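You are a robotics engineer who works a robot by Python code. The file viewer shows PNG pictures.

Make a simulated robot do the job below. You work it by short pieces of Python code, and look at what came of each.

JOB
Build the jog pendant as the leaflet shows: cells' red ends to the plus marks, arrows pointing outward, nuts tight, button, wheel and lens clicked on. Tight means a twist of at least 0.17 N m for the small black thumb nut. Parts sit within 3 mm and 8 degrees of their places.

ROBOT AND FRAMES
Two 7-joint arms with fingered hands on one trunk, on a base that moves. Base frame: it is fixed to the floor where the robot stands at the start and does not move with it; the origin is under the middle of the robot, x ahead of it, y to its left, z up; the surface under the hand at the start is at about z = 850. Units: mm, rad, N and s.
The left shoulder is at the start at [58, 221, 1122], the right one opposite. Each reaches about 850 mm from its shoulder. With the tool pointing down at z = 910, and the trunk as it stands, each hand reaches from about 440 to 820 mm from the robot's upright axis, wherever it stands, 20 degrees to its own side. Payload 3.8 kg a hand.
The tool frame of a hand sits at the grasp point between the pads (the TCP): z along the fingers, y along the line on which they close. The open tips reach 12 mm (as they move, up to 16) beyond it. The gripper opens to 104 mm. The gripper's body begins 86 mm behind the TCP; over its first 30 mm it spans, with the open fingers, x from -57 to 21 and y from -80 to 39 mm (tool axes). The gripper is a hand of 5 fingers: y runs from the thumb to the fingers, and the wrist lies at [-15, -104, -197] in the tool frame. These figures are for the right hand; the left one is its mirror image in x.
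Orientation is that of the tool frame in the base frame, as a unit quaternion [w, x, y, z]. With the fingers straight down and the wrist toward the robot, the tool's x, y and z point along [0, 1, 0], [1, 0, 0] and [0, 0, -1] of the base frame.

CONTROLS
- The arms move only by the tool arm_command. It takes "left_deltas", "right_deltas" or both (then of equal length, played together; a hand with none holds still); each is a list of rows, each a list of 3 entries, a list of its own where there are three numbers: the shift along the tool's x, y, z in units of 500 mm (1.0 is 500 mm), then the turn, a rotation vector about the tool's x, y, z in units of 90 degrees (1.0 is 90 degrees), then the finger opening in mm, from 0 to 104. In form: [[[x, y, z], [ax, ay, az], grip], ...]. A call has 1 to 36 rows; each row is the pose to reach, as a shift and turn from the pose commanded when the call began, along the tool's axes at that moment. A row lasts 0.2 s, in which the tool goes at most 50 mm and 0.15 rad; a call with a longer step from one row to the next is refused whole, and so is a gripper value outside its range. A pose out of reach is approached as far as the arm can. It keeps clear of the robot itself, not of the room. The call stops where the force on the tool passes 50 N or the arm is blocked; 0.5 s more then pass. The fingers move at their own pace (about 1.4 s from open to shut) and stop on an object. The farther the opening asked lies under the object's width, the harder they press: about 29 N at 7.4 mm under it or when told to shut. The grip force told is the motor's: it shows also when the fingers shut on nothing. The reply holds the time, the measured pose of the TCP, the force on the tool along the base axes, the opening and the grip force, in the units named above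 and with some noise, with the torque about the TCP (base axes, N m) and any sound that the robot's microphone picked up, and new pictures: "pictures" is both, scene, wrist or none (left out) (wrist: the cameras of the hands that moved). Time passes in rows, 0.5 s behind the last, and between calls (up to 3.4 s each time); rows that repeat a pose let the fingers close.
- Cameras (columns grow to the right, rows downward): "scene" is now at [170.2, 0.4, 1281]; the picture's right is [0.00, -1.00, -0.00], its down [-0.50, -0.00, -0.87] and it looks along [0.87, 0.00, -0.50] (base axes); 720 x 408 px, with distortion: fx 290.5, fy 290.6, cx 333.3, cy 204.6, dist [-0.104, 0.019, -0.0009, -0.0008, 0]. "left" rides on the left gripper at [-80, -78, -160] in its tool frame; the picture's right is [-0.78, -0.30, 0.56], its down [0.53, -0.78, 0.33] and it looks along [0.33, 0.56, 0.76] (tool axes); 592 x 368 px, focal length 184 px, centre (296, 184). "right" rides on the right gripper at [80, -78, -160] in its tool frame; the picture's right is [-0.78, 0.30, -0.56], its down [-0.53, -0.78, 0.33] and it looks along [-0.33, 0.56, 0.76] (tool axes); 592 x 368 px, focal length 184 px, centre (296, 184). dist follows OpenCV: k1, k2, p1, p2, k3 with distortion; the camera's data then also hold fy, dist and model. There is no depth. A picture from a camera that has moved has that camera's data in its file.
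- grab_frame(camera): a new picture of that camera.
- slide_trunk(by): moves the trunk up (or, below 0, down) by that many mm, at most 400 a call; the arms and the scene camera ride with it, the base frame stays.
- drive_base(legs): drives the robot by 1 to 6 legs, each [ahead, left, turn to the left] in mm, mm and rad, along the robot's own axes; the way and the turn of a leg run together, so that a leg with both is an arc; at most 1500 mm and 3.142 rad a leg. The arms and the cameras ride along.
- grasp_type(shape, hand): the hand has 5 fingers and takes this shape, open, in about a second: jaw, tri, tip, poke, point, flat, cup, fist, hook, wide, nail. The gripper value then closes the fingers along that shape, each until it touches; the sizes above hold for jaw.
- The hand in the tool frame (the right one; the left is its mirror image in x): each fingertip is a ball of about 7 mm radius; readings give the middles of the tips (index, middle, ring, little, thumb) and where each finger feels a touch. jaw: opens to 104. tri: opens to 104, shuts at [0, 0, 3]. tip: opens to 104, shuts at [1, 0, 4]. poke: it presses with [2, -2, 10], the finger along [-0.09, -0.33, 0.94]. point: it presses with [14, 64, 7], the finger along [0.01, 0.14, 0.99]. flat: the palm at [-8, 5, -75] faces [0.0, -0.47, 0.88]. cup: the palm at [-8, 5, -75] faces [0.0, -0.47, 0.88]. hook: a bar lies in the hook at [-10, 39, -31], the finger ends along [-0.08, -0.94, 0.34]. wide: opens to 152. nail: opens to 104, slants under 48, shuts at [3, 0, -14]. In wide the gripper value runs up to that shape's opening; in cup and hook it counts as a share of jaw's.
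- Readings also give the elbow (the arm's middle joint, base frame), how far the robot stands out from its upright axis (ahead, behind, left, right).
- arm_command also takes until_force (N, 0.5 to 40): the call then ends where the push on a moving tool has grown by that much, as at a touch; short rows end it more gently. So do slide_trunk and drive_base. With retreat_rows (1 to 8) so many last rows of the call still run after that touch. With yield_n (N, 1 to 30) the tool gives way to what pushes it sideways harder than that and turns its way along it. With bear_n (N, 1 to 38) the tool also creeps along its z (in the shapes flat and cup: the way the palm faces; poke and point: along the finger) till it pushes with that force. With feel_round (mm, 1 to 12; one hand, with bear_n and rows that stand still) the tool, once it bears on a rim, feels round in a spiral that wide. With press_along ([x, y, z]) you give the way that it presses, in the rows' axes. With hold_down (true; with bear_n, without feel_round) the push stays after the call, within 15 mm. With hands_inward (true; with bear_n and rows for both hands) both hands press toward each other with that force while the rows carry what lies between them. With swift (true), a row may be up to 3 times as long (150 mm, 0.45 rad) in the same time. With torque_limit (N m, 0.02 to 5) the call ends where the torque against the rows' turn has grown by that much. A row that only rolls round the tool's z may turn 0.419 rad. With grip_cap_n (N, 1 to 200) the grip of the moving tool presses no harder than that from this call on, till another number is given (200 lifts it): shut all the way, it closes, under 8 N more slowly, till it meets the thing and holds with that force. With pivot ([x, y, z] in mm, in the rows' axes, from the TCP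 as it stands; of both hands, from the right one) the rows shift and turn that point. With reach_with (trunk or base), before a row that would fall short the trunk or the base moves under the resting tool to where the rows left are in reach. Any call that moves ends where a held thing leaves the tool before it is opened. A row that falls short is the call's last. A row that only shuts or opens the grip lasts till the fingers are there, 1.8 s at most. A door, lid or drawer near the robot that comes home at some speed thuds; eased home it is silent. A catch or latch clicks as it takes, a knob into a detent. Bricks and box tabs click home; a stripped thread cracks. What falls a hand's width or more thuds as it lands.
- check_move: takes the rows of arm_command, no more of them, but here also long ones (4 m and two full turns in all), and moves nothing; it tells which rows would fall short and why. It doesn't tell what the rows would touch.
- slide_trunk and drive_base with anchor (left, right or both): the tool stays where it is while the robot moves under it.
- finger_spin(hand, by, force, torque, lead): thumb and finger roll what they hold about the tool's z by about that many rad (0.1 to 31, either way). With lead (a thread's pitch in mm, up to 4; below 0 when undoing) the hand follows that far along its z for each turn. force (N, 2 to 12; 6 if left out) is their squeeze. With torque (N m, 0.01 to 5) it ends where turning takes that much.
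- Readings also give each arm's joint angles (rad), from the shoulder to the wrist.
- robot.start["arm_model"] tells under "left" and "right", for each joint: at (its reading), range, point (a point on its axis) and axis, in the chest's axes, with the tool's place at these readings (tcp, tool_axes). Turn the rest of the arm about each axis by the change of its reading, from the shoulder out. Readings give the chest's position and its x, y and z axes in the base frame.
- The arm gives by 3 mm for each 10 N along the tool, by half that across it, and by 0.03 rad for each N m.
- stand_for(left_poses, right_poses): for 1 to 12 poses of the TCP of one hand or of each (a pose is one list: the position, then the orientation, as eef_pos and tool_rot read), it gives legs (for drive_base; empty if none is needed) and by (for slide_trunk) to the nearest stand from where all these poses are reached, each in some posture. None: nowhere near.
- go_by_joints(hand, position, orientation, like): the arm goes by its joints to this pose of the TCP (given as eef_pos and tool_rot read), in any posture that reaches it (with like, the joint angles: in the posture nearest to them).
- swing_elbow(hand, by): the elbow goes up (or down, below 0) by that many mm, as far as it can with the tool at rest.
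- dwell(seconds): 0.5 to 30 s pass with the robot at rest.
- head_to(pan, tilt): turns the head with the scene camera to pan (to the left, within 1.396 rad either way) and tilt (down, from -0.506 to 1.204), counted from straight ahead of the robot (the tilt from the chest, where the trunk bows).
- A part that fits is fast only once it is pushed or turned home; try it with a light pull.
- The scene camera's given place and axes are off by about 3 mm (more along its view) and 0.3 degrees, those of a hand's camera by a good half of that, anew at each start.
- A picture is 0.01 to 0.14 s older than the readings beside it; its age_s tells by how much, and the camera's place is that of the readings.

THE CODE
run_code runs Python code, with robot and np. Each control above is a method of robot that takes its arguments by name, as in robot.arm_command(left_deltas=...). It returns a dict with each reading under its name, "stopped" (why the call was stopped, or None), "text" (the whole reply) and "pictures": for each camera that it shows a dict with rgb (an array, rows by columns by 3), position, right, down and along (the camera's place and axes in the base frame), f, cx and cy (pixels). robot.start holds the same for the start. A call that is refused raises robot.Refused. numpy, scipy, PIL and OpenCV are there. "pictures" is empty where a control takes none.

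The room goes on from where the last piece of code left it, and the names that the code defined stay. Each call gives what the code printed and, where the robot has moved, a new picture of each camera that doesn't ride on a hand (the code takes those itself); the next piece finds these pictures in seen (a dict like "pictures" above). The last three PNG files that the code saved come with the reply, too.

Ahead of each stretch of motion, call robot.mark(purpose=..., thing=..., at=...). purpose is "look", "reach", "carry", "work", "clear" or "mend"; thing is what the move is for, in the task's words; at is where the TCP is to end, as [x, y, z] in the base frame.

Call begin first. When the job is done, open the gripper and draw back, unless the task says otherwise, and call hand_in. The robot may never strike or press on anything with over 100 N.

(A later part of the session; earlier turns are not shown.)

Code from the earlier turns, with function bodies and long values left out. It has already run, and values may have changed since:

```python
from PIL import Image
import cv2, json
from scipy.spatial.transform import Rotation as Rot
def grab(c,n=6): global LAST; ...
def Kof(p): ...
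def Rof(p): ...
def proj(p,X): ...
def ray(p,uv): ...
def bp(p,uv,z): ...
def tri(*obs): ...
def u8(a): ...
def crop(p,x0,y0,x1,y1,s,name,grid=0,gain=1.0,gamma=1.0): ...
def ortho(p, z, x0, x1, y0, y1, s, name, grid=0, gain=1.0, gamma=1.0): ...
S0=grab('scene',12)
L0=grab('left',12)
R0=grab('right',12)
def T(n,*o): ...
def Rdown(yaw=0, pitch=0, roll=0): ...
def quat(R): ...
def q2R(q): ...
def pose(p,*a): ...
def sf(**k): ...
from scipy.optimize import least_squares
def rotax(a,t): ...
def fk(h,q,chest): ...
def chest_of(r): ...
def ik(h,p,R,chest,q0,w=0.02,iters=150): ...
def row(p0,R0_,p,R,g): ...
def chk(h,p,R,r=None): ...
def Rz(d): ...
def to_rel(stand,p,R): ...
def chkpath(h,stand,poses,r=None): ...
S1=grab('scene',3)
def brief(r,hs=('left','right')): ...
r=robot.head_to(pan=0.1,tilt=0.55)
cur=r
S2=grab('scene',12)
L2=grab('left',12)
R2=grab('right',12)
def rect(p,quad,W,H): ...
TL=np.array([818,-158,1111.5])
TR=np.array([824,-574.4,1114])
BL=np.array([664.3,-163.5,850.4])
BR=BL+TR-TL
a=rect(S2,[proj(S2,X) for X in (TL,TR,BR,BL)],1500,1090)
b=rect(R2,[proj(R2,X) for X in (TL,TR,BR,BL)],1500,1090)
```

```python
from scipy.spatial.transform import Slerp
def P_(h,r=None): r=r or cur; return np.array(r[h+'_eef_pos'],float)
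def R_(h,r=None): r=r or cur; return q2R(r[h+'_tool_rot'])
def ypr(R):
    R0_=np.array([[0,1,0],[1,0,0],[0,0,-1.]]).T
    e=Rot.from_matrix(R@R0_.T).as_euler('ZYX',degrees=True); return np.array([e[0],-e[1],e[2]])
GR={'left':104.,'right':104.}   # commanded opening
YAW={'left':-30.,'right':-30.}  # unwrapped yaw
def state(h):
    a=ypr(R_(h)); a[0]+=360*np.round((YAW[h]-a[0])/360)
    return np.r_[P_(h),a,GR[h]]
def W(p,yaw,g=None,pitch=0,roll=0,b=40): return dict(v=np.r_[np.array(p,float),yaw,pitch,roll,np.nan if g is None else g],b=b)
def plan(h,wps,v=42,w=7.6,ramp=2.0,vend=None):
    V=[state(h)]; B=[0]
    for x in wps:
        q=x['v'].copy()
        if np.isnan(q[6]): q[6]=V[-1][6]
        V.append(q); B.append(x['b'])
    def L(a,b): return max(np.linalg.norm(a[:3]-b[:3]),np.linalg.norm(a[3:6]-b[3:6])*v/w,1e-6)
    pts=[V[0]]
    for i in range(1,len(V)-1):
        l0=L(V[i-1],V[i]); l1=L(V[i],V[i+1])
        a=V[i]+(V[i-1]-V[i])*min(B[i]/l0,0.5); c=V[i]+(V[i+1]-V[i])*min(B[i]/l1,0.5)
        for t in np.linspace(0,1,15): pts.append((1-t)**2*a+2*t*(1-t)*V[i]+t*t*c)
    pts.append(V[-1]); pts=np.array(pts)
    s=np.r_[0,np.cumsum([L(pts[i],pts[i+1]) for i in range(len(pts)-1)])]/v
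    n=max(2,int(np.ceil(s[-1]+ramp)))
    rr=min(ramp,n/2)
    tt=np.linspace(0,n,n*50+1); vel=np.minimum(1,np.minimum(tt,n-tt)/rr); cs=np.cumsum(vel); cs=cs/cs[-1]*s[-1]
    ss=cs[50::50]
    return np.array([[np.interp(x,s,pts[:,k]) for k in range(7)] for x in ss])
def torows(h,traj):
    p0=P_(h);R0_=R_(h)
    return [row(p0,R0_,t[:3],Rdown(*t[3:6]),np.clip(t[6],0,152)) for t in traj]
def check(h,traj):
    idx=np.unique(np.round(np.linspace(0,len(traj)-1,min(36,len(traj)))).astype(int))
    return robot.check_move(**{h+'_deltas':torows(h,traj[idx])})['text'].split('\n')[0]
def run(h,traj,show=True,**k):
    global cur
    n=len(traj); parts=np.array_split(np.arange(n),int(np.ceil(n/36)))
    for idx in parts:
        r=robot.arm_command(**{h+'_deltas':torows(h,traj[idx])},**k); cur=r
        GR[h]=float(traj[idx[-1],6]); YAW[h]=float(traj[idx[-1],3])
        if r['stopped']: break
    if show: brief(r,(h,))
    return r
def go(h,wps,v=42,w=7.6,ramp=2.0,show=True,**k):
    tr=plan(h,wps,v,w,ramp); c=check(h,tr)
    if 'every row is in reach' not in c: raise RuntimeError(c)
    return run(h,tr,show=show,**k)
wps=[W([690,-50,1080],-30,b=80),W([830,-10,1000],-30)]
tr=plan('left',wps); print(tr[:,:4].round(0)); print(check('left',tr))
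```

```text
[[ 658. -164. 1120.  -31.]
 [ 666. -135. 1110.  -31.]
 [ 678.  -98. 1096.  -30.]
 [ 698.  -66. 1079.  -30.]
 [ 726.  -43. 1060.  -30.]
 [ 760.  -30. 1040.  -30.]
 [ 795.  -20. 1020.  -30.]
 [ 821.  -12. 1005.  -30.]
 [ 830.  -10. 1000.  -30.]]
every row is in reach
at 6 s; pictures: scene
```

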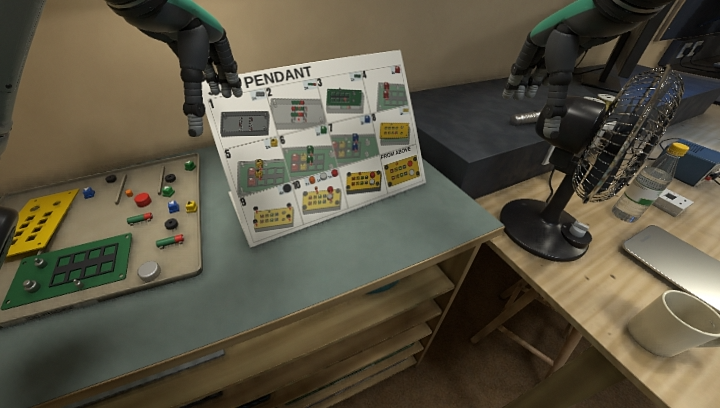

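```python
print('fan base',bp(S2,(545,232),770),bp(S1,(300,246),770)); print('mug',bp(S2,(660,335),757))
T('fan top',(S2,(663,66)),(S1,(326,131)))
robot.mark(purpose='reach',thing='case',at=[830,-10,1000])
r=go('left',wps)
S3=grab('scene',10);L3=grab('left',10)
crop(L3,0,0,592,368,2.4,'b.png',gain=1.2,grid=40)
```

```text
fan base [ 468.95 -805.29  770.  ] [ 476.19 -808.07  770.  ]
mug [ 190.05 -787.8   757.  ]
fan top [ 459.2 -843.8 1148.7] [[-1.35, 2.74], [0.06, -1.5]]
t=8.2 stop=None
 left: p=[830.2, -7.7, 1001.2] yaw=-30.0 tilt=0.1 F=[-0.8, -0.8, -0.1] T=[0.0, 0.01, 0.01] w=103.9 gf=0.1 elbow=[518.2, 260.8, 1082.7] q=[1.101, 1.25, -0.583, 1.663, 1.22, -1.337, 0.286]
 EXTRA: left joints allow a turn about the tool's z of: [1.571, -2.443]
at 8 s; pictures: scene, b.png
```

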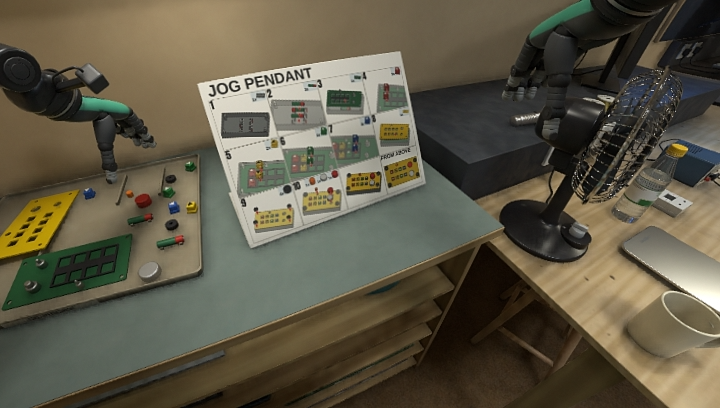

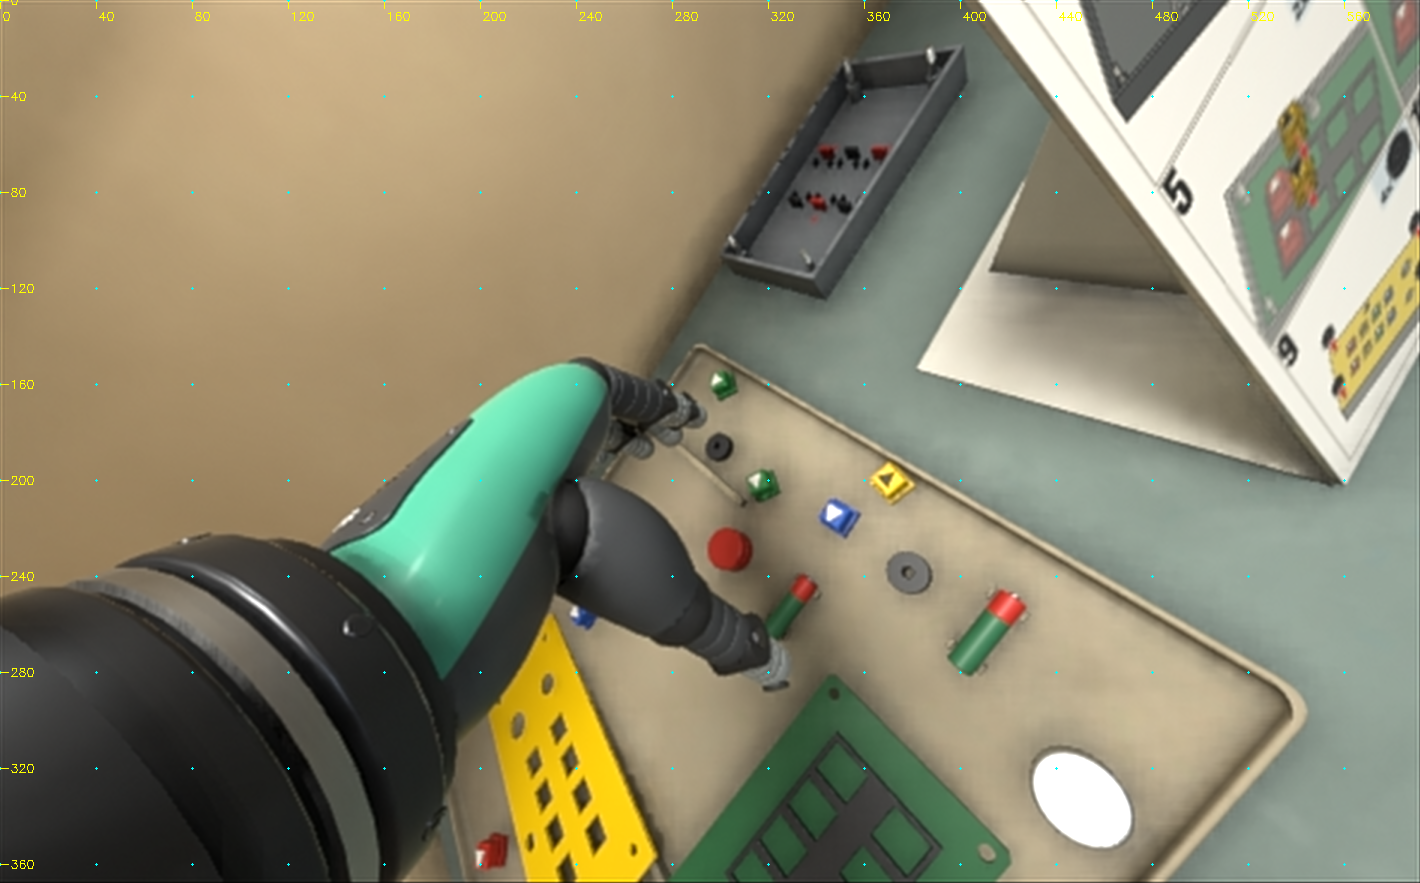

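```python
robot.mark(purpose='reach',thing='case',at=[905,-8,1001])
r=robot.drive_base(legs=[[65,39,0]]); cur=r
brief(r); print(r['robot x, y, heading'],r['chest position'],r['chest axes'])
S4=grab('scene',12);L4=grab('left',12);R4=grab('right',8)
crop(L4,0,0,592,368,2.4,'b.png',gain=1.2,grid=40)
crop(L4,300,20,480,190,7,'c.png',gain=1.6,grid=20)
```

```text
t=9.8 stop=None
 left: p=[909.0, -7.9, 999.7] yaw=-29.9 tilt=0.2 F=[0.3, 0.4, 0.2] T=[0.0, -0.01, 0.01] w=103.9 gf=0.1 elbow=[595.0, 259.2, 1077.8] q=[1.1, 1.248, -0.583, 1.665, 1.216, -1.337, 0.288]
 right: p=[558.0, -532.8, 1121.4] yaw=-30.8 tilt=0.2 F=[-0.2, 0.4, -0.5] T=[-0.01, 0.02, 0.04] w=103.8 gf=0.1 elbow=[211.3, -585.8, 1124.9] q=[1.653, 0.878, -0.876, 1.857, -1.974, 1.772, -2.363]
[207.0, -83.0, -0.541] [223.5, -89.0, 1129.4] [[0.8465, -0.5052, -0.168], [0.5124, 0.8587, -0.0006], [0.1446, -0.0856, 0.9858]]
at 10 s; pictures: scene, b.png, c.png
```

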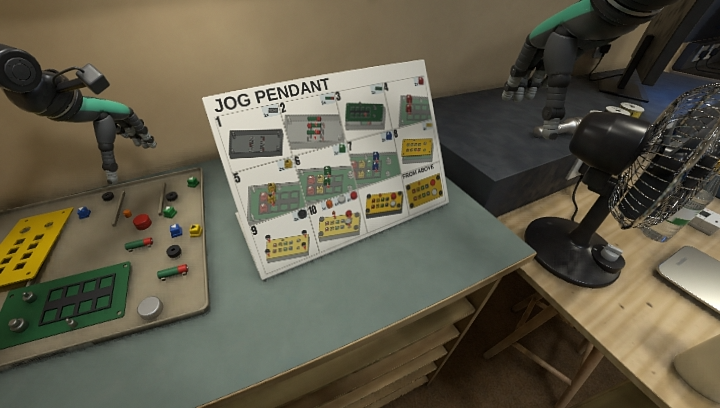

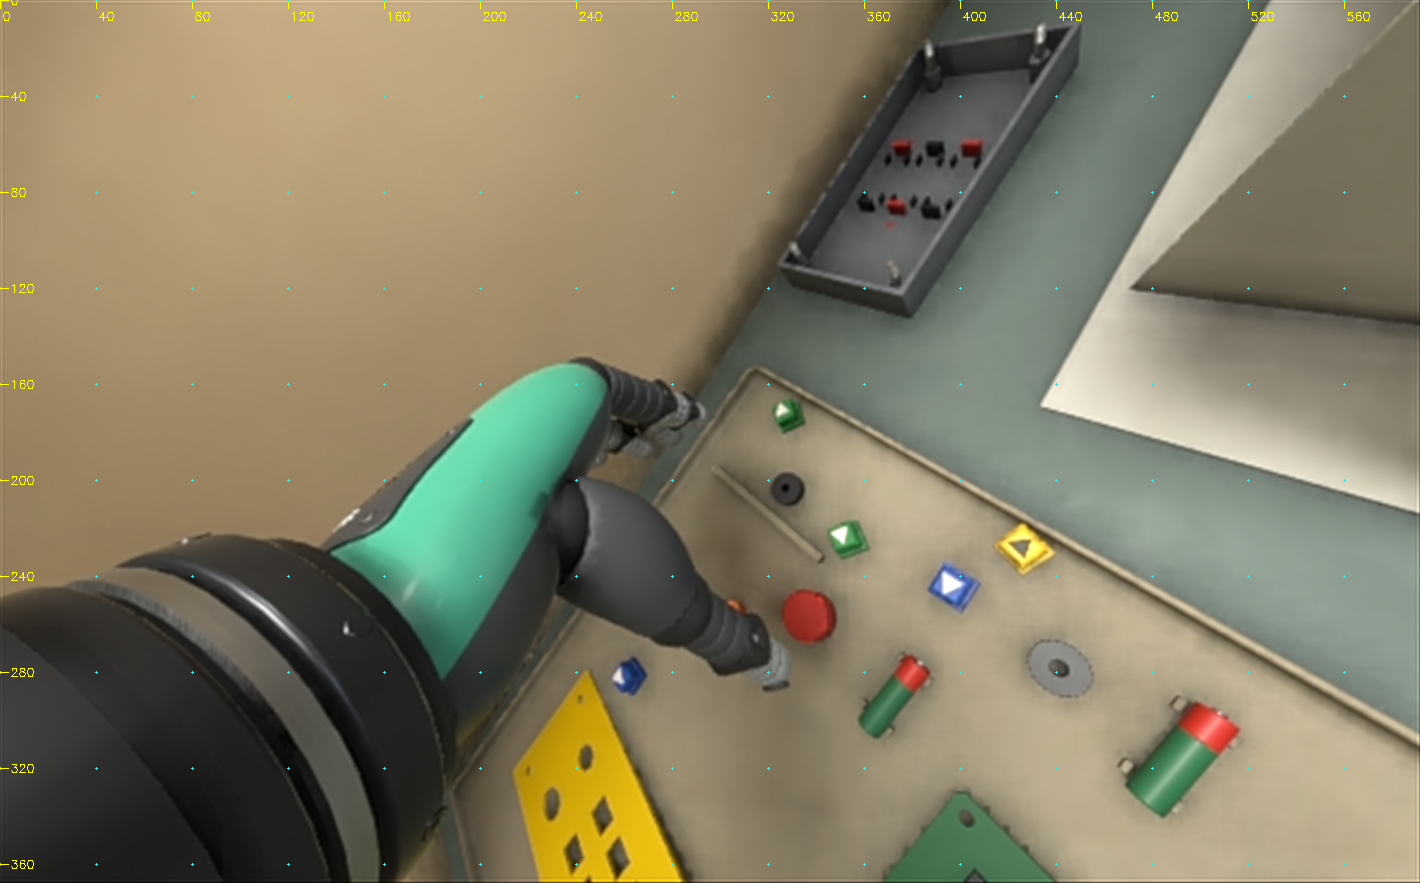

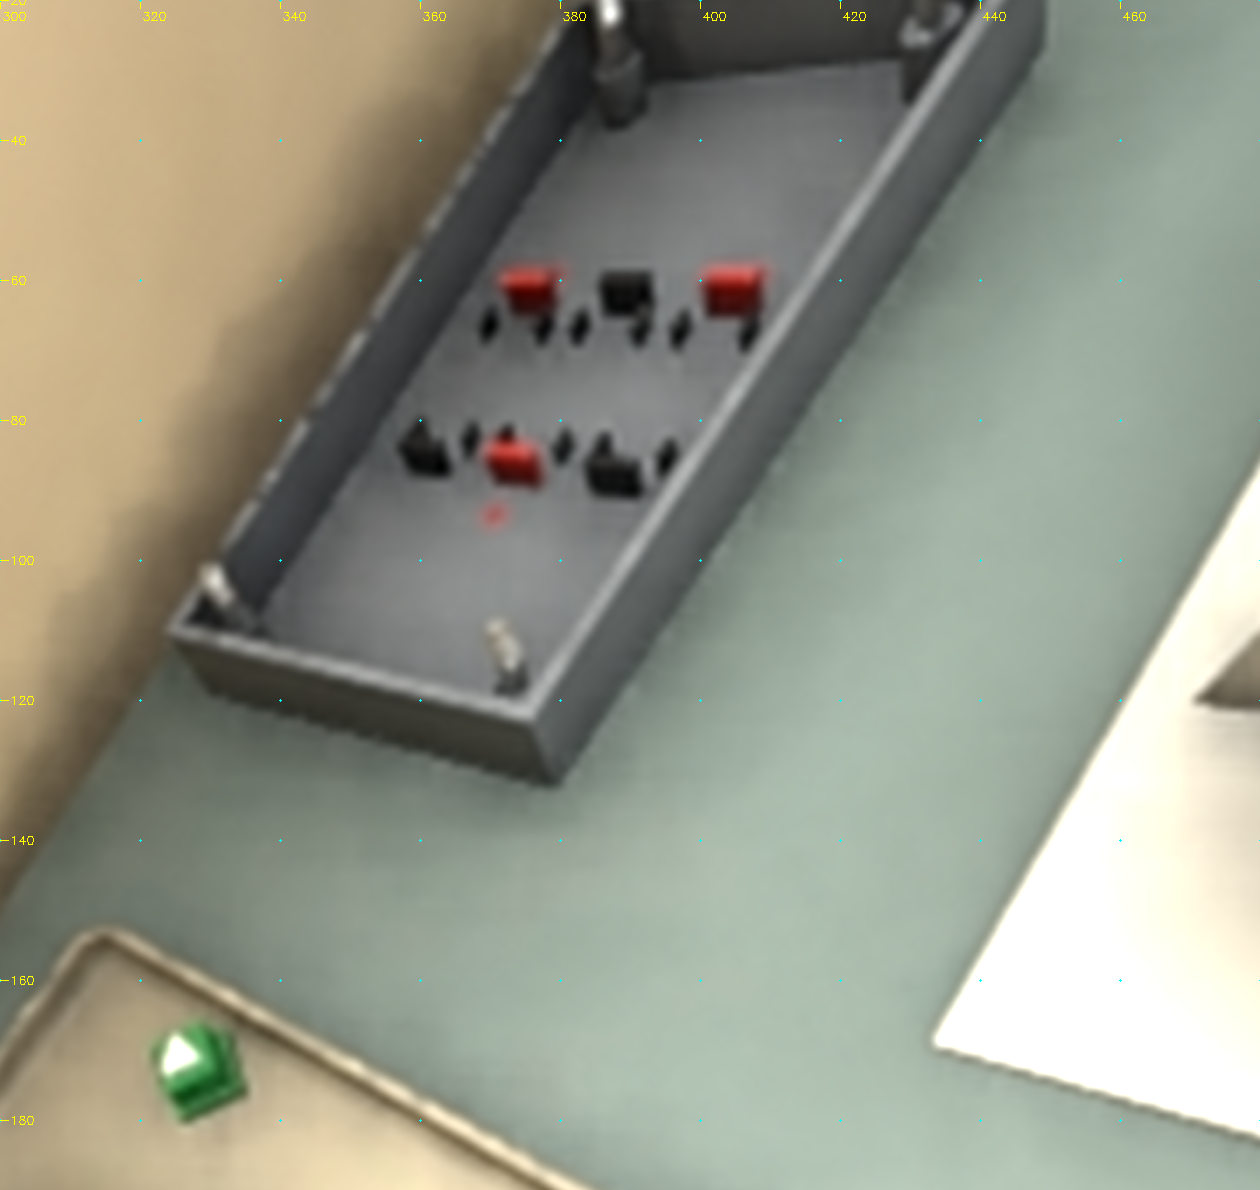

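```python
V={'S0':S0,'L0':L0,'R0':R0,'S2':S2,'L2':L2,'R2':R2,'S3':S3,'L3':L3,'S4':S4,'L4':L4,'R4':R4}
for k,p in V.items(): p['cam']={'S':'scene','L':'left','R':'right'}[k[0]]; p['name']=k
def sheet(ims,cols,name):
    h=max(i.shape[0] for i in ims); w=max(i.shape[1] for i in ims); rows=int(np.ceil(len(ims)/cols))
    o=np.zeros((rows*(h+4),cols*(w+4),3),np.uint8)
    for k,i in enumerate(ims):
        y=(k//cols)*(h+4);x=(k%cols)*(w+4); o[y:y+i.shape[0],x:x+i.shape[1]]=i
    Image.fromarray(o).save(name)
sheet([ortho(p,858,670,840,30,300,2.6,None,grid=20,gain=1.3) for p in (S4,L2,R0,L3)],2,'a.png')
sheet([ortho(p,862,810,1070,180,380,2.4,None,grid=20,gain=1.2) for p in (S4,L2,L4)],3,'b.png')
sheet([ortho(p,880,930,1110,-430,-160,2.6,None,grid=20,gain=1.7) for p in (L3,L4)],2,'c.png')
```

```text
at 10 s; pictures: a.png, b.png, c.png
```

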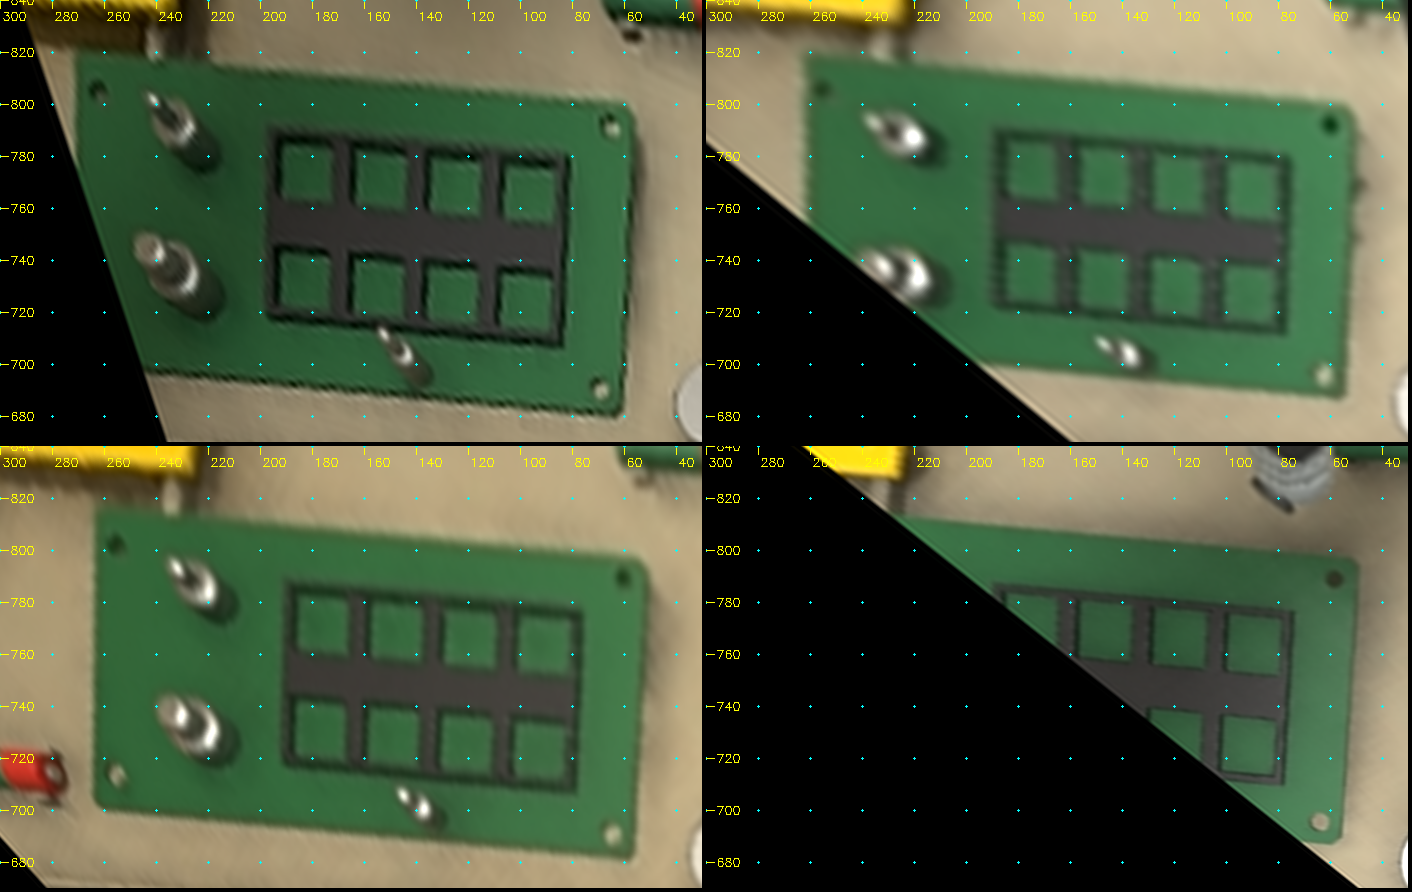

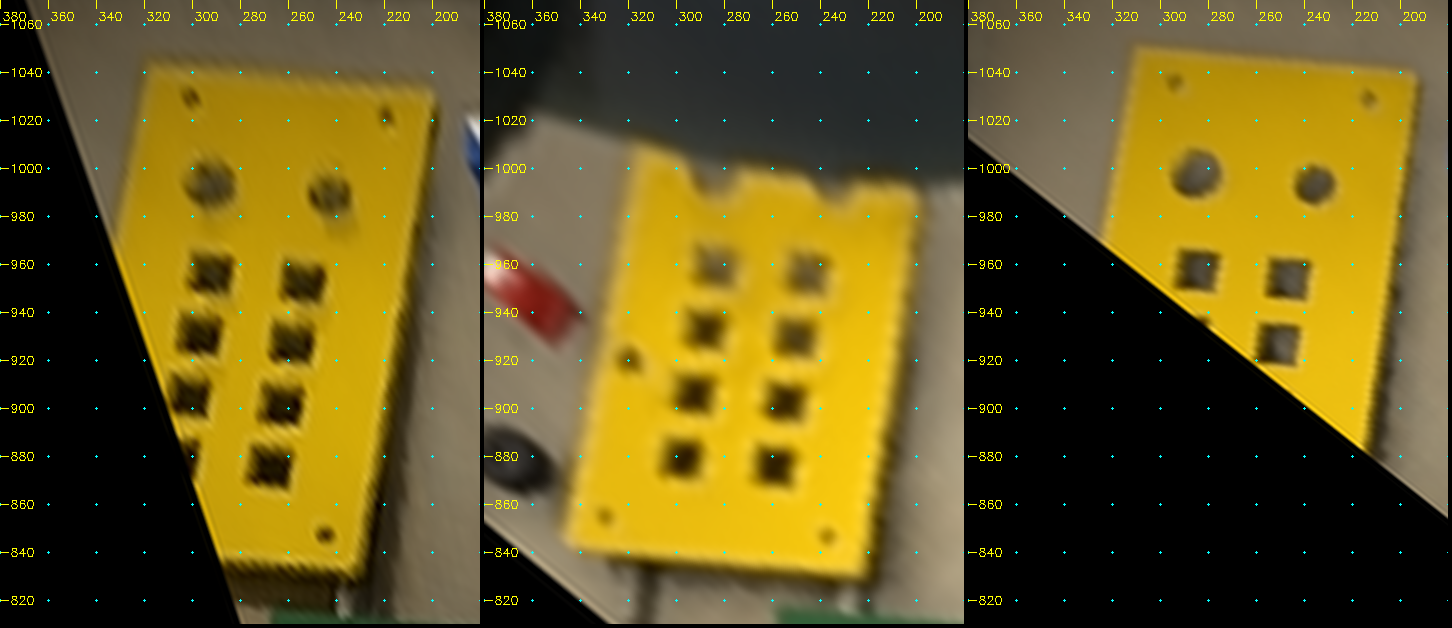

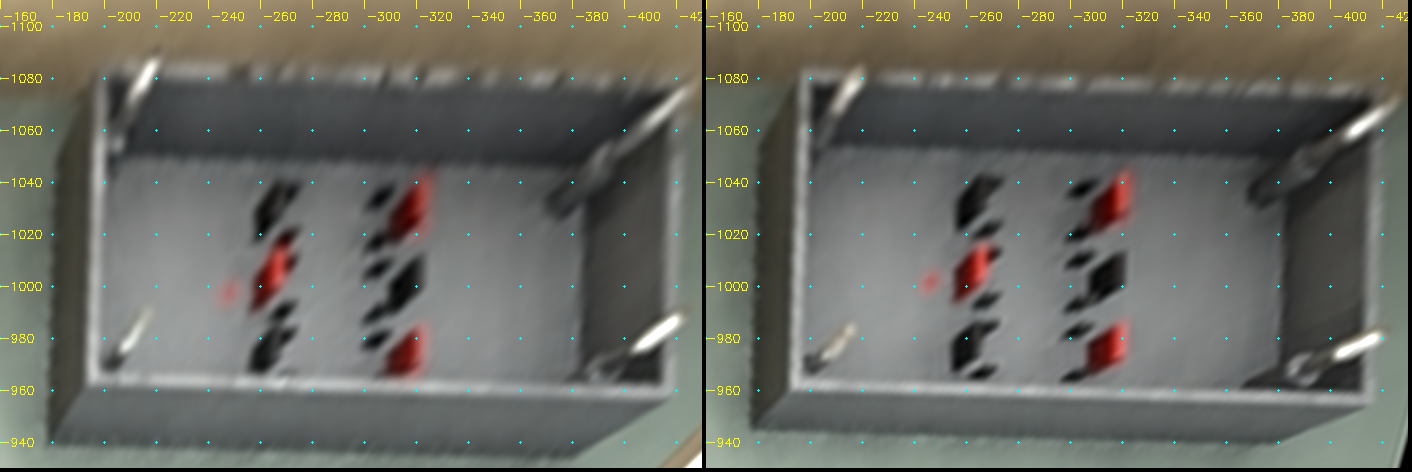

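```python
from scipy import ndimage as ndi
def feat(a,kind):
    r,g,b=a[...,0],a[...,1],a[...,2]; s=r+g+b+20
    return {'red':(r-g)/s,'dark':-np.sqrt(s),'notyel':-(r+g-2*b)/s*0-(r+g-2*b),'notgreen':-(g-r),'blue':(b-r)/s,'orange':(r-b)/s,'green':(g-r)/s,'yel':(r+g-2*b)/s,'bright':s}[kind]
def blob(p,X,rad,kind,up=8,uv0=None):
    uv=proj(p,X) if uv0 is None else np.array(uv0,float)
    if not(3<uv[0]<p['rgb'].shape[1]-4 and 3<uv[1]<p['rgb'].shape[0]-4): return None
    e=np.array([proj(p,np.array(X)+d*rad) for d in np.eye(3)])-proj(p,X)
    rp=np.linalg.norm(e,axis=1).max(); Rr=int(np.ceil(rp*1.5+3))
    g=np.arange(-Rr*up,Rr*up+1)/up; mx,my=np.meshgrid(uv[0]+g,uv[1]+g)
    a=cv2.remap(p['rgb'].astype(np.float32),mx.astype(np.float32),my.astype(np.float32),cv2.INTER_CUBIC,borderMode=cv2.BORDER_REPLICATE)
    f=feat(a,kind); d=np.hypot(mx-uv[0],my-uv[1])
    bg=np.median(f[d>rp*1.2+1]); core=d<max(2.5,rp*0.6)
    fg=np.percentile(f[core],90); m=f>(bg+fg)/2
    lab,n=ndi.label(m)
    if n==0: return None
    cnt=np.bincount(lab[core],minlength=n+1); cnt[0]=0; k=cnt.argmax()
    mm=ndi.binary_fill_holes(lab==k)
    ok=not(mm[0].any() or mm[-1].any() or mm[:,0].any() or mm[:,-1].any()) and cnt[k]>0
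    c=np.array([mx[mm].mean(),my[mm].mean()])
    vis=u8(a*1.2).copy(); cs,_=cv2.findContours(mm.astype(np.uint8),cv2.RETR_EXTERNAL,cv2.CHAIN_APPROX_NONE); cv2.drawContours(vis,cs,-1,(0,255,255) if ok else (255,0,255),1)
    return dict(uv=c,ok=ok,area=mm.sum()/up/up,vis=cv2.resize(vis,(56,56),interpolation=cv2.INTER_AREA),con=fg-bg)
FE={'hFR':([788,58,862],4,'notgreen'),'hNR':([694,65,854],4,'notgreen'),'hNL':([717,258,854],4,'notgreen'),'hFL':([801,253,862],4,'notgreen'),
'yBig':([995,285,860],10,'notyel'),'ySm':([991,237,860],8,'notyel'),'yq1':([956,286,862],10,'notyel'),'yq2':([953,248,862],10,'notyel'),'yq3':([930,289,864],10,'notyel'),'yq4':([926,251,864],10,'notyel'),'yq7':([876,296,867],10,'notyel'),'yq8':([873,257,867],10,'notyel'),
'button':([899,32,862],15,'red'),'lens':([948,68,860],7,'red'),
'nut1':([1042,120,857],12,'dark'),'nut2':([968,-30,857],12,'dark'),'nut3':([793,-28,857],12,'dark'),'nut4':([880,378,857],12,'dark')}
def leafpt(u,v): return TL+(TR-TL)*u/1500+(BL-TL)*v/1090
FE['lfNut']=(leafpt(343,782),8,'dark'); FE['lfRed']=(leafpt(708,775),7,'red'); FE['lfBtn']=(leafpt(1363,872),7,'red'); FE['lfBlue']=(leafpt(1068,458),7,'blue'); FE['lfRk']=(leafpt(1428,140),7,'red')
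names=['S0','L0','R0','S2','L2','R2','L3','S4','L4','R4']
OBS={}; ims=[]
for n in names:
    for f,(X,rad,kind) in FE.items():
        b=blob(V[n],X,rad,kind)
        im=np.zeros((56,56,3),np.uint8)
        if b is not None:
            im=b['vis']
            if b['ok']: OBS[(n,f)]=b['uv']
        cv2.putText(im,f if n=='S0' else (n if f=='hFR' else ''),(1,9),0,0.35,(255,255,255),1)
        ims.append(im)
sheet(ims,len(FE),'a.png')
```

```text
at 10 s; pictures: a.png
```

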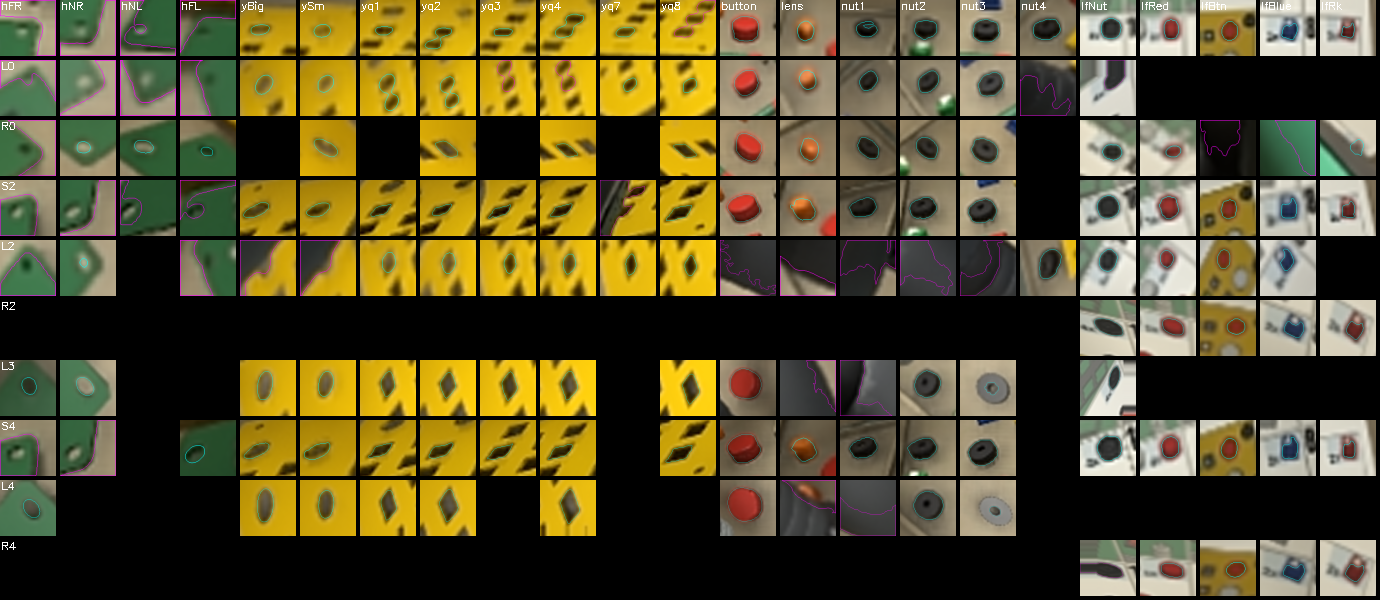

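```python
for k in [('S0','yq2'),('S0','yq4'),('S0','nut1'),('L0','yq1'),('L0','yq2'),('R0','lfRk'),('L3','nut3'),('L4','nut3'),('S4','hFL'),('S0','yq8')]: OBS.pop(k,None)
for k in list(OBS):
    if k[1] in('lfBlue','lfRk'): OBS.pop(k)
man={('S0','hFR'):(310.5,227.2),('S0','hNR'):(304.7,252.7),('S0','hNL'):(225.3,246),('L0','hFR'):(356.7,119.6),('L0','hNR'):(372,145.8),('L0','hNL'):(308.2,179.8),('R0','hFR'):(179,92.8),
('S0','foot'):(389,217.3),('R0','foot'):(263,133.7),('L0','foot'):(417.5,54.2),('L4','foot'):(300+932/7,20+1043/7),('L3','foot'):(917/2.4,368/2.4),
('L0','cNLb'):(405.5,30.5),('S0','cNLb'):(394.3,199.6),('L4','cNLb'):(300+560/7,20+786/7),('L3','cNLb'):(825/2.4,299/2.4)}
for k,v in man.items(): OBS.setdefault(k,np.array(v))
X0={f:np.array(v[0],float) for f,v in FE.items()}; X0['foot']=np.array([857,-156,851.]); X0['cNLb']=np.array([958,-192,850.])
CAL={'scene':np.zeros(6),'left':np.zeros(6),'right':np.zeros(6)}
PP={'scene':np.zeros(2),'left':np.zeros(2),'right':np.zeros(2)}
def corr(p,c,pp=(0,0),w=None):
    q=dict(p); R=Rof(p); U,_,Vt=np.linalg.svd(R); R=U@Vt
    pos=p['position']+R.T@c[:3]; R=Rot.from_rotvec(np.radians(c[3:6])).as_matrix()@R
    if w is not None:
        M=Rot.from_rotvec(np.radians(w[3:6])).as_matrix(); o=np.array([700,0,900.]); pos=M@(pos-o)+o+w[:3]; R=R@M.T
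    q['position']=pos; q['right'],q['down'],q['along']=R; q['cx']=p['cx']+pp[0]; q['cy']=p['cy']+pp[1]
    return q
def ba(OBS,X0,sv=(0.3,0.03),stand=None,usepp=True):
    fs=[f for f in X0 if sum(k[1]==f for k in OBS)>=2]; ns=sorted({k[0] for k in OBS}); cams=['scene','left','right']
    def unpack(x):
        C={c:x[6*i:6*i+6] for i,c in enumerate(cams)}; pp={c:x[18+2*i:20+2*i] for i,c in enumerate(cams)}; o=24
        Vw={n:x[o+6*i:o+6*i+6] for i,n in enumerate(ns)}; o+=6*len(ns)
        St={s:x[o+3*i:o+3*i+3] for i,s in enumerate('02')}; o+=6
        return C,pp,Vw,St,dict(zip(fs,x[o:].reshape(-1,3)))
    def res(x,det=False):
        C,pp,Vw,St,X=unpack(x); out=[];D={}
        for n in ns:
            s={'0':'0','2':'2','3':'2'}.get(n[1:]); w=None
            if s and stand: w=np.r_[St[s][:2],0,0,0,St[s][2]]
            q=corr(V[n],C[V[n]['cam']]+Vw[n],pp[V[n]['cam']],w); ff=[f for f in fs if (n,f) in OBS]
            e=proj(q,np.array([X[f] for f in ff]))-np.array([OBS[(n,f)] for f in ff]); out.append(e.ravel()/0.2); D[n]=dict(zip(ff,e))
        for c in cams:
            k=1 if c=='scene' else 0.6
            out.append(C[c]/np.array([2,2,4,.25,.25,.25])/k); out.append(pp[c]/(0.5 if usepp else 0.01))
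        for n in ns: out.append(Vw[n]/np.r_[[sv[0]]*3,[sv[1]]*3])
        for s in St: out.append(St[s]/np.array([5,5,.5]))
        return D if det else np.concatenate(out)
    x0=np.r_[np.zeros(24+6*len(ns)+6),np.concatenate([X0[f] for f in fs])]
    s=least_squares(res,x0,loss='soft_l1',f_scale=1.5,x_scale='jac',max_nfev=40)
    D=res(s.x,True); return unpack(s.x),D,s.cost
for stand in (False,True):
    (C,pp,Vw,St,X),D,cost=ba(OBS,X0,stand=stand)
    print('cost',cost,C,pp,St); print({n:round(float(np.sqrt(np.mean(np.square(list(D[n].values()))))),2) for n in D})
    print({n:Vw[n].round(2).tolist() for n in Vw})
    print({f:X[f].round(1).tolist() for f in X})
```

```text
cost 39.45959598787072 {'scene': array([ 0.37, -1.06,  1.32, -0.25, -0.15,  0.06]), 'left': array([ 1.66,  0.24, -3.02,  0.26,  0.03, -0.07]), 'right': array([-0.25, -0.32, -0.34, -0.11,  0.01, -0.02])} {'scene': array([-0.22, -0.06]), 'left': array([ 0.2 , -0.19]), 'right': array([-0.44, -0.02])} {'0': array([-0., -0., -0.]), '2': array([ 0., -0., -0.])}
{'L0': 0.09, 'L2': 0.08, 'L3': 0.11, 'L4': 0.09, 'R0': 0.09, 'R2': 0.09, 'R4': 0.17, 'S0': 0.13, 'S2': 0.08, 'S4': 0.09}
{'L0': [-0.11, 0.04, 0.13, 0.01, 0.01, -0.0], 'L2': [0.01, -0.13, -0.31, -0.0, -0.01, 0.02], 'L3': [0.18, 0.29, 0.3, -0.0, -0.0, -0.03], 'L4': [0.0, -0.14, -0.16, 0.0, 0.0, 0.0], 'R0': [0.14, 0.04, -0.07, 0.0, -0.0, -0.01], 'R2': [-0.2, 0.5, 0.04, 0.02, 0.01, 0.02], 'R4': [0.04, -0.78, 0.02, -0.03, -0.0, -0.01], 'S0': [0.1, 0.06, 0.08, 0.01, -0.01, 0.01], 'S2': [0.02, -0.01, -0.05, -0.0, 0.0, -0.0], 'S4': [-0.11, -0.07, -0.02, -0.01, 0.01, -0.01]}
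{'hFR': [783.3, 56.5, 867.9], 'hNR': [691.5, 65.1, 859.1], 'hNL': [714.7, 256.5, 858.7], 'yBig': [993.8, 287.0, 863.0], 'ySm': [989.0, 237.0, 863.3], 'yq1': [952.2, 283.6, 866.0], 'yq2': [948.3, 245.3, 866.4], 'yq3': [924.8, 286.6, 867.4], 'yq4': [920.5, 247.8, 868.3], 'yq7': [868.6, 291.3, 871.7], 'yq8': [865.1, 253.3, 871.6], 'button': [898.7, 31.3, 866.3], 'lens': [947.6, 65.8, 862.7], 'nut1': [1035.4, 116.1, 864.6], 'nut2': [961.4, -31.0, 864.6], 'nut3': [783.7, -29.0, 865.0], 'nut4': [872.1, 369.5, 864.8], 'lfNut': [706.1, -259.7, 930.9], 'lfRed': [710.3, -361.4, 931.6], 'lfBtn': [702.7, -546.1, 905.7], 'foot': [852.7, -155.6, 854.3], 'cNLb': [953.4, -188.5, 856.9]}
cost 35.89336634797953 {'scene': array([-0.42, -0.9 ,  1.85, -0.23, -0.19, -0.02]), 'left': array([ 0.96,  0.27, -1.88,  0.26,  0.03, -0.11]), 'right': array([-0.36, -0.55, -0.02, -0.1 ,  0.04, -0.06])} {'scene': array([-0.05, -0.01]), 'left': array([ 0.22, -0.17]), 'right': array([-0.31,  0.02])} {'0': array([ 0.43, -0.05, -0.08]), '2': array([-0.76,  0.27, -0.07])}
{'L0': 0.09, 'L2': 0.07, 'L3': 0.12, 'L4': 0.09, 'R0': 0.09, 'R2': 0.07, 'R4': 0.11, 'S0': 0.13, 'S2': 0.08, 'S4': 0.1}
{'L0': [-0.04, 0.08, 0.1, 0.01, 0.01, -0.01], 'L2': [-0.02, -0.18, -0.25, -0.0, -0.0, 0.03], 'L3': [0.02, 0.18, 0.48, -0.0, 0.01, -0.02], 'L4': [0.1, -0.06, -0.28, 0.0, -0.01, -0.0], 'R0': [0.06, 0.01, -0.1, -0.0, 0.0, -0.01], 'R2': [-0.1, 0.3, 0.11, 0.02, -0.0, 0.02], 'R4': [0.01, -0.39, -0.01, -0.02, -0.0, -0.01], 'S0': [0.09, 0.03, 0.07, 0.0, -0.01, 0.01], 'S2': [-0.04, -0.11, 0.04, -0.01, 0.0, 0.0], 'S4': [-0.06, 0.07, -0.1, 0.01, 0.0, -0.02]}
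{'hFR': [784.3, 57.2, 867.3], 'hNR': [692.5, 65.9, 858.7], 'hNL': [716.0, 257.3, 858.6], 'yBig': [994.9, 287.1, 863.0], 'ySm': [990.0, 237.2, 863.2], 'yq1': [953.4, 283.8, 865.9], 'yq2': [949.5, 245.6, 866.3], 'yq3': [926.0, 287.0, 867.3], 'yq4': [921.6, 248.1, 868.1], 'yq7': [869.7, 291.6, 871.7], 'yq8': [866.3, 253.8, 871.4], 'button': [899.7, 31.8, 865.7], 'lens': [948.6, 66.2, 862.3], 'nut1': [1036.3, 116.3, 864.3], 'nut2': [962.5, -30.6, 863.9], 'nut3': [784.7, -28.3, 864.3], 'nut4': [873.4, 369.9, 864.9], 'lfNut': [706.5, -259.1, 930.1], 'lfRed': [710.7, -361.0, 930.6], 'lfBtn': [702.9, -546.0, 904.3], 'foot': [853.7, -155.2, 853.3], 'cNLb': [954.6, -188.4, 855.7]}
at 10 s; pictures: none, as the robot has not moved
```

```python
(C,pp,Vw,St,XF),D,cost=ba(OBS,X0,stand=False)
CAL.update(C); PP.update(pp)
def cal(p): return corr(p,CAL[p['cam']],PP[p['cam']])
def snap(c,name,n=8):
    p=grab(c,n); p['cam']=c; p['name']=name; p['tool']={h:(P_(h),R_(h)) for h in ('left','right')}; p['read']=cur; V[name]=p; return cal(p)
def edge_meas(p,X,Tn,search=2.0,key=None):
    uv=proj(p,X); t=proj(p,X+Tn*0.2)-uv; t/=np.linalg.norm(t,axis=1)[:,None]+1e-9; n=np.stack([t[:,1],-t[:,0]],1)
    s=np.arange(-search-0.5,search+0.51,0.125)
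    a=p['rgb'].astype(np.float32); prof=0
    for d in (-0.7,0,0.7):
        g=uv[:,None]+s[None,:,None]*n[:,None]+d*t[:,None]
        prof=prof+cv2.remap(a,g[...,0].astype(np.float32),g[...,1].astype(np.float32),cv2.INTER_CUBIC,borderMode=cv2.BORDER_REPLICATE)/3
    if key is not None: prof=key(prof)[...,None]
    gr=np.linalg.norm(prof[:,8:]-prof[:,:-8],axis=2); sc=s[4:-4]
    k=(gr*np.exp(-0.5*(sc/(search*0.9))**2)).argmax(1); off=np.zeros(len(uv)); stg=np.zeros(len(uv))
    for i,j in enumerate(k):
        while j+1<len(sc) and gr[i,j+1]>gr[i,j]: j+=1
        while j>0 and gr[i,j-1]>gr[i,j]: j-=1
        if j==0 or j==len(sc)-1: continue
        lo,hi=max(0,j-5),min(len(sc),j+6); w=np.maximum(gr[i,lo:hi]-0.75*gr[i,j],0)
        off[i]=(w*sc[lo:hi]).sum()/(w.sum()+1e-9); stg[i]=gr[i,j]
    H,W_=a.shape[:2]; stg[(uv[:,0]<2)|(uv[:,0]>W_-3)|(uv[:,1]<2)|(uv[:,1]>H-3)]=0
    return uv+off[:,None]*n,n,stg
def seg(a,b,step=3,trim=2):
    a=np.array(a,float);b=np.array(b,float);L=np.linalg.norm(b-a); n=step if isinstance(step,tuple) else None
    N=n[0] if n else max(2,int(L/step)); t=np.linspace(trim/L,1-trim/L,N)
    return a+t[:,None]*(b-a),np.tile((b-a)/L,(N,1))
def circ(c,r,N=24,a0=0,a1=360):
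    t=np.radians(a0+(a1-a0)*(np.arange(N)+.5)/N); return np.array(c,float)+r*np.stack([np.cos(t),np.sin(t),0*t],1),np.stack([-np.sin(t),np.cos(t),0*t],1)
def cat(L): return np.vstack([l[0] for l in L]),np.vstack([l[1] for l in L])
def efit(model,x0,views,sig,searches=(3,2,1.5,1.2),minst=12,key=None,masks=None,verbose=True):
    x=np.array(x0,float); x0=x.copy(); sig=np.array(sig,float)
    for sr in searches:
        M=[]
        for p in views:
            X,Tn=model(x,p); m,n,stg=edge_meas(p,X,Tn,sr,key); ok=stg>minst
            if masks and p['name'] in masks: ok&=~masks[p['name']](m)
            M.append((m,n,ok,np.minimum(1,stg/(minst*3))))
        def res(y):
            o=[((proj(p,model(y,p)[0])-m)*n).sum(1)[ok]*w[ok]/0.25 for p,(m,n,ok,w) in zip(views,M)]
            return np.concatenate(o+[(y-x0)/sig])
        s=least_squares(res,x,loss='cauchy',f_scale=1.0,x_scale=np.minimum(sig,1)); x=s.x
    if verbose:
        sd=np.sqrt(np.diag(np.linalg.inv(s.jac.T@s.jac+1e-9*np.eye(len(x)))))
        print('fit',x.round(2),'sd',sd.round(2),[(p['name'],int(ok.sum()),round(float(np.median(np.abs(((proj(p,model(x,p)[0])-m)*n).sum(1)[ok]))),2) if ok.any() else None) for p,(m,n,ok,w) in zip(views,M)])
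    return x
def overlay(p,X,size=600,margin=8,gain=1.4,col=(0,255,255),extra=None,gamma=1.0):
    uv=proj(p,X); H,W_=p['rgb'].shape[:2]; ins=(uv[:,0]>0)&(uv[:,0]<W_)&(uv[:,1]>0)&(uv[:,1]<H); u=uv[ins]
    if len(u)==0: return np.zeros((size,size,3),np.uint8)
    x0,y0=np.floor(u.min(0)-margin); x1,y1=np.ceil(u.max(0)+margin); s=size/max(x1-x0,y1-y0)
    o=crop(p,x0,y0,x1,y1,s,None,gain=gain,grid=0,gamma=gamma)
    for q in u: cv2.circle(o,(int(round((q[0]-x0)*s*4)),int(round((q[1]-y0)*s*4))),4,col,-1,cv2.LINE_AA,2)
    if extra is not None:
        for q in proj(p,np.array(extra,float)): cv2.circle(o,(int(round((q[0]-x0)*s*4)),int(round((q[1]-y0)*s*4))),6,(255,0,255),-1,cv2.LINE_AA,2)
    cv2.putText(o,f"{p['name']} {x0:.0f},{y0:.0f} x{s:.2f}",(3,12),0,0.42,(255,255,0),1)
    return o
def frame(x,y,z,yaw,pitch=0,roll=0):
    # part frame: u to the right in the leaflet, v away, w up; yaw 0 = u along -y
    return np.array([x,y,z],float),Rot.from_euler('ZYX',[yaw-90,pitch,roll],degrees=True).as_matrix()
def tf(F,XT):
    X,Tn=XT; return F[0]+X@F[1].T,Tn@F[1].T
def caseA(x,p):
    cx,cy,z,yaw,L,Wd,H=x; a,b=L/2,Wd/2
    E=[seg([-a,-b,0],[a,-b,0],(40,)),seg([-a,-b,0],[-a,b,0],(25,)),seg([-a,-b,H],[a,-b,H],(40,)),seg([-a,-b,H],[-a,b,H],(25,)),seg([-a,b,H],[a,b,H],(40,)),seg([a,-b,H],[a,b,H],(25,)),seg([-a,b,0],[-a,b,H],(6,)),seg([a,-b,0],[a,-b,H],(6,)),seg([-a,-b,0],[-a,-b,H],(6,))]
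    return tf(frame(cx,cy,z,yaw),cat(E))
vs=[cal(V[n]) for n in ('L0','L3','L4')]
xc=efit(caseA,[1014,-299,855,-1.5,220,120,29],vs,[10,10,5,3,8,8,5],searches=(3,2,1.2,1.0,0.8))
wall=np.array([[x,y,854] for y in np.arange(-450,-50,20) for x in (1090,1100)])
sheet([overlay(p,caseA(xc,p)[0],690,20,1.7,extra=wall) for p in vs[1:]],2,'a.png')
```

```text
fit [1008.33 -296.92  856.     -1.57  215.51  115.39   30.4 ] sd [0.29 0.35 0.37 0.04 0.37 0.21 0.14] [('L0', 89, 0.17), ('L3', 199, 0.13), ('L4', 198, 0.08)]
at 10 s; pictures: a.png
```

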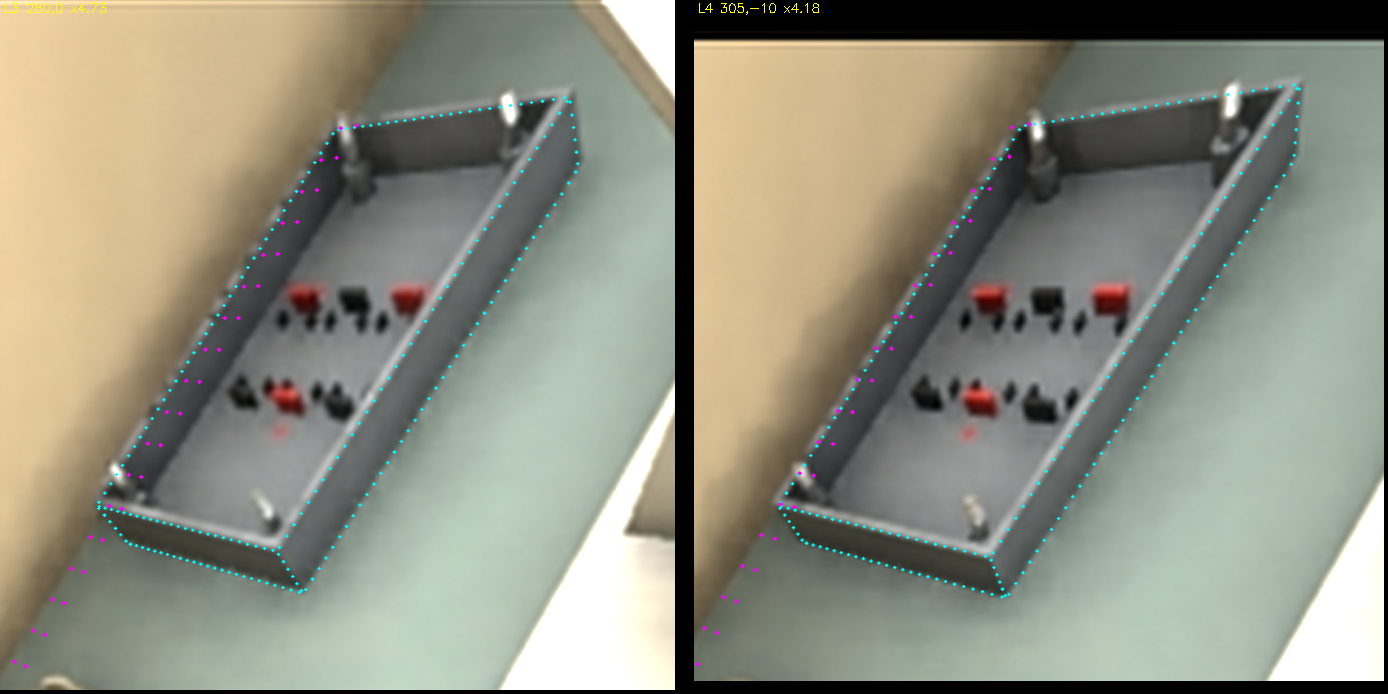

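```python
robot.mark(purpose='reach',thing='case',at=[1011,-262,880])
cur=robot.grasp_type(shape='wide',hand='left'); GR['left']=152.
brief(cur,('left',)); print(cur['left_fingertips'])
L5=snap('left','L5')
a=ortho(L5,855,1040,1140,-480,-80,3,None,grid=20,gain=1.5); b=ortho(cal(V['L3']),855,1040,1140,-480,-80,3,None,grid=20,gain=1.5)
sheet([a,b],1,'a.png')
tips=P_('left')+np.array(cur['left_fingertips'])@R_('left').T
sheet([overlay(L5,tips,700,25,1.6)],1,'b.png')
c=lambda n:cal(V[n])
T('TL',(c('S0'),(404.3,126.6)),(c('R0'),(315.3,70.8)),(c('S4'),(202.5,98)))
T('strut',(c('L4'),(470.5,120)),(c('L3'),(412,112.5)))
```

```text
t=10.7 stop=None
 left: p=[906.9, -7.7, 1000.9] yaw=-29.9 tilt=0.1 F=[0.0, 1.5, 0.5] T=[-0.01, -0.01, -0.01] w=150.3 gf=0.0 elbow=[594.8, 265.0, 1079.9] q=[1.101, 1.248, -0.583, 1.665, 1.216, -1.335, 0.288]
[[-6.0, 80.8, -12.8], [10.7, 82.4, -11.9], [27.7, 77.6, -12.9], [44.6, 74.2, -33.2], [-2.5, -83.1, -14.8]]
TL [ 810.3 -157.7 1116.5] [[0.12, 0.54], [0.33, 0.08], [-0.77, -0.5]]
strut [ 846.  -239.7  854.2] [[0.16, -0.32], [-0.1, 0.27]]
at 11 s; pictures: scene, a.png, b.png
```

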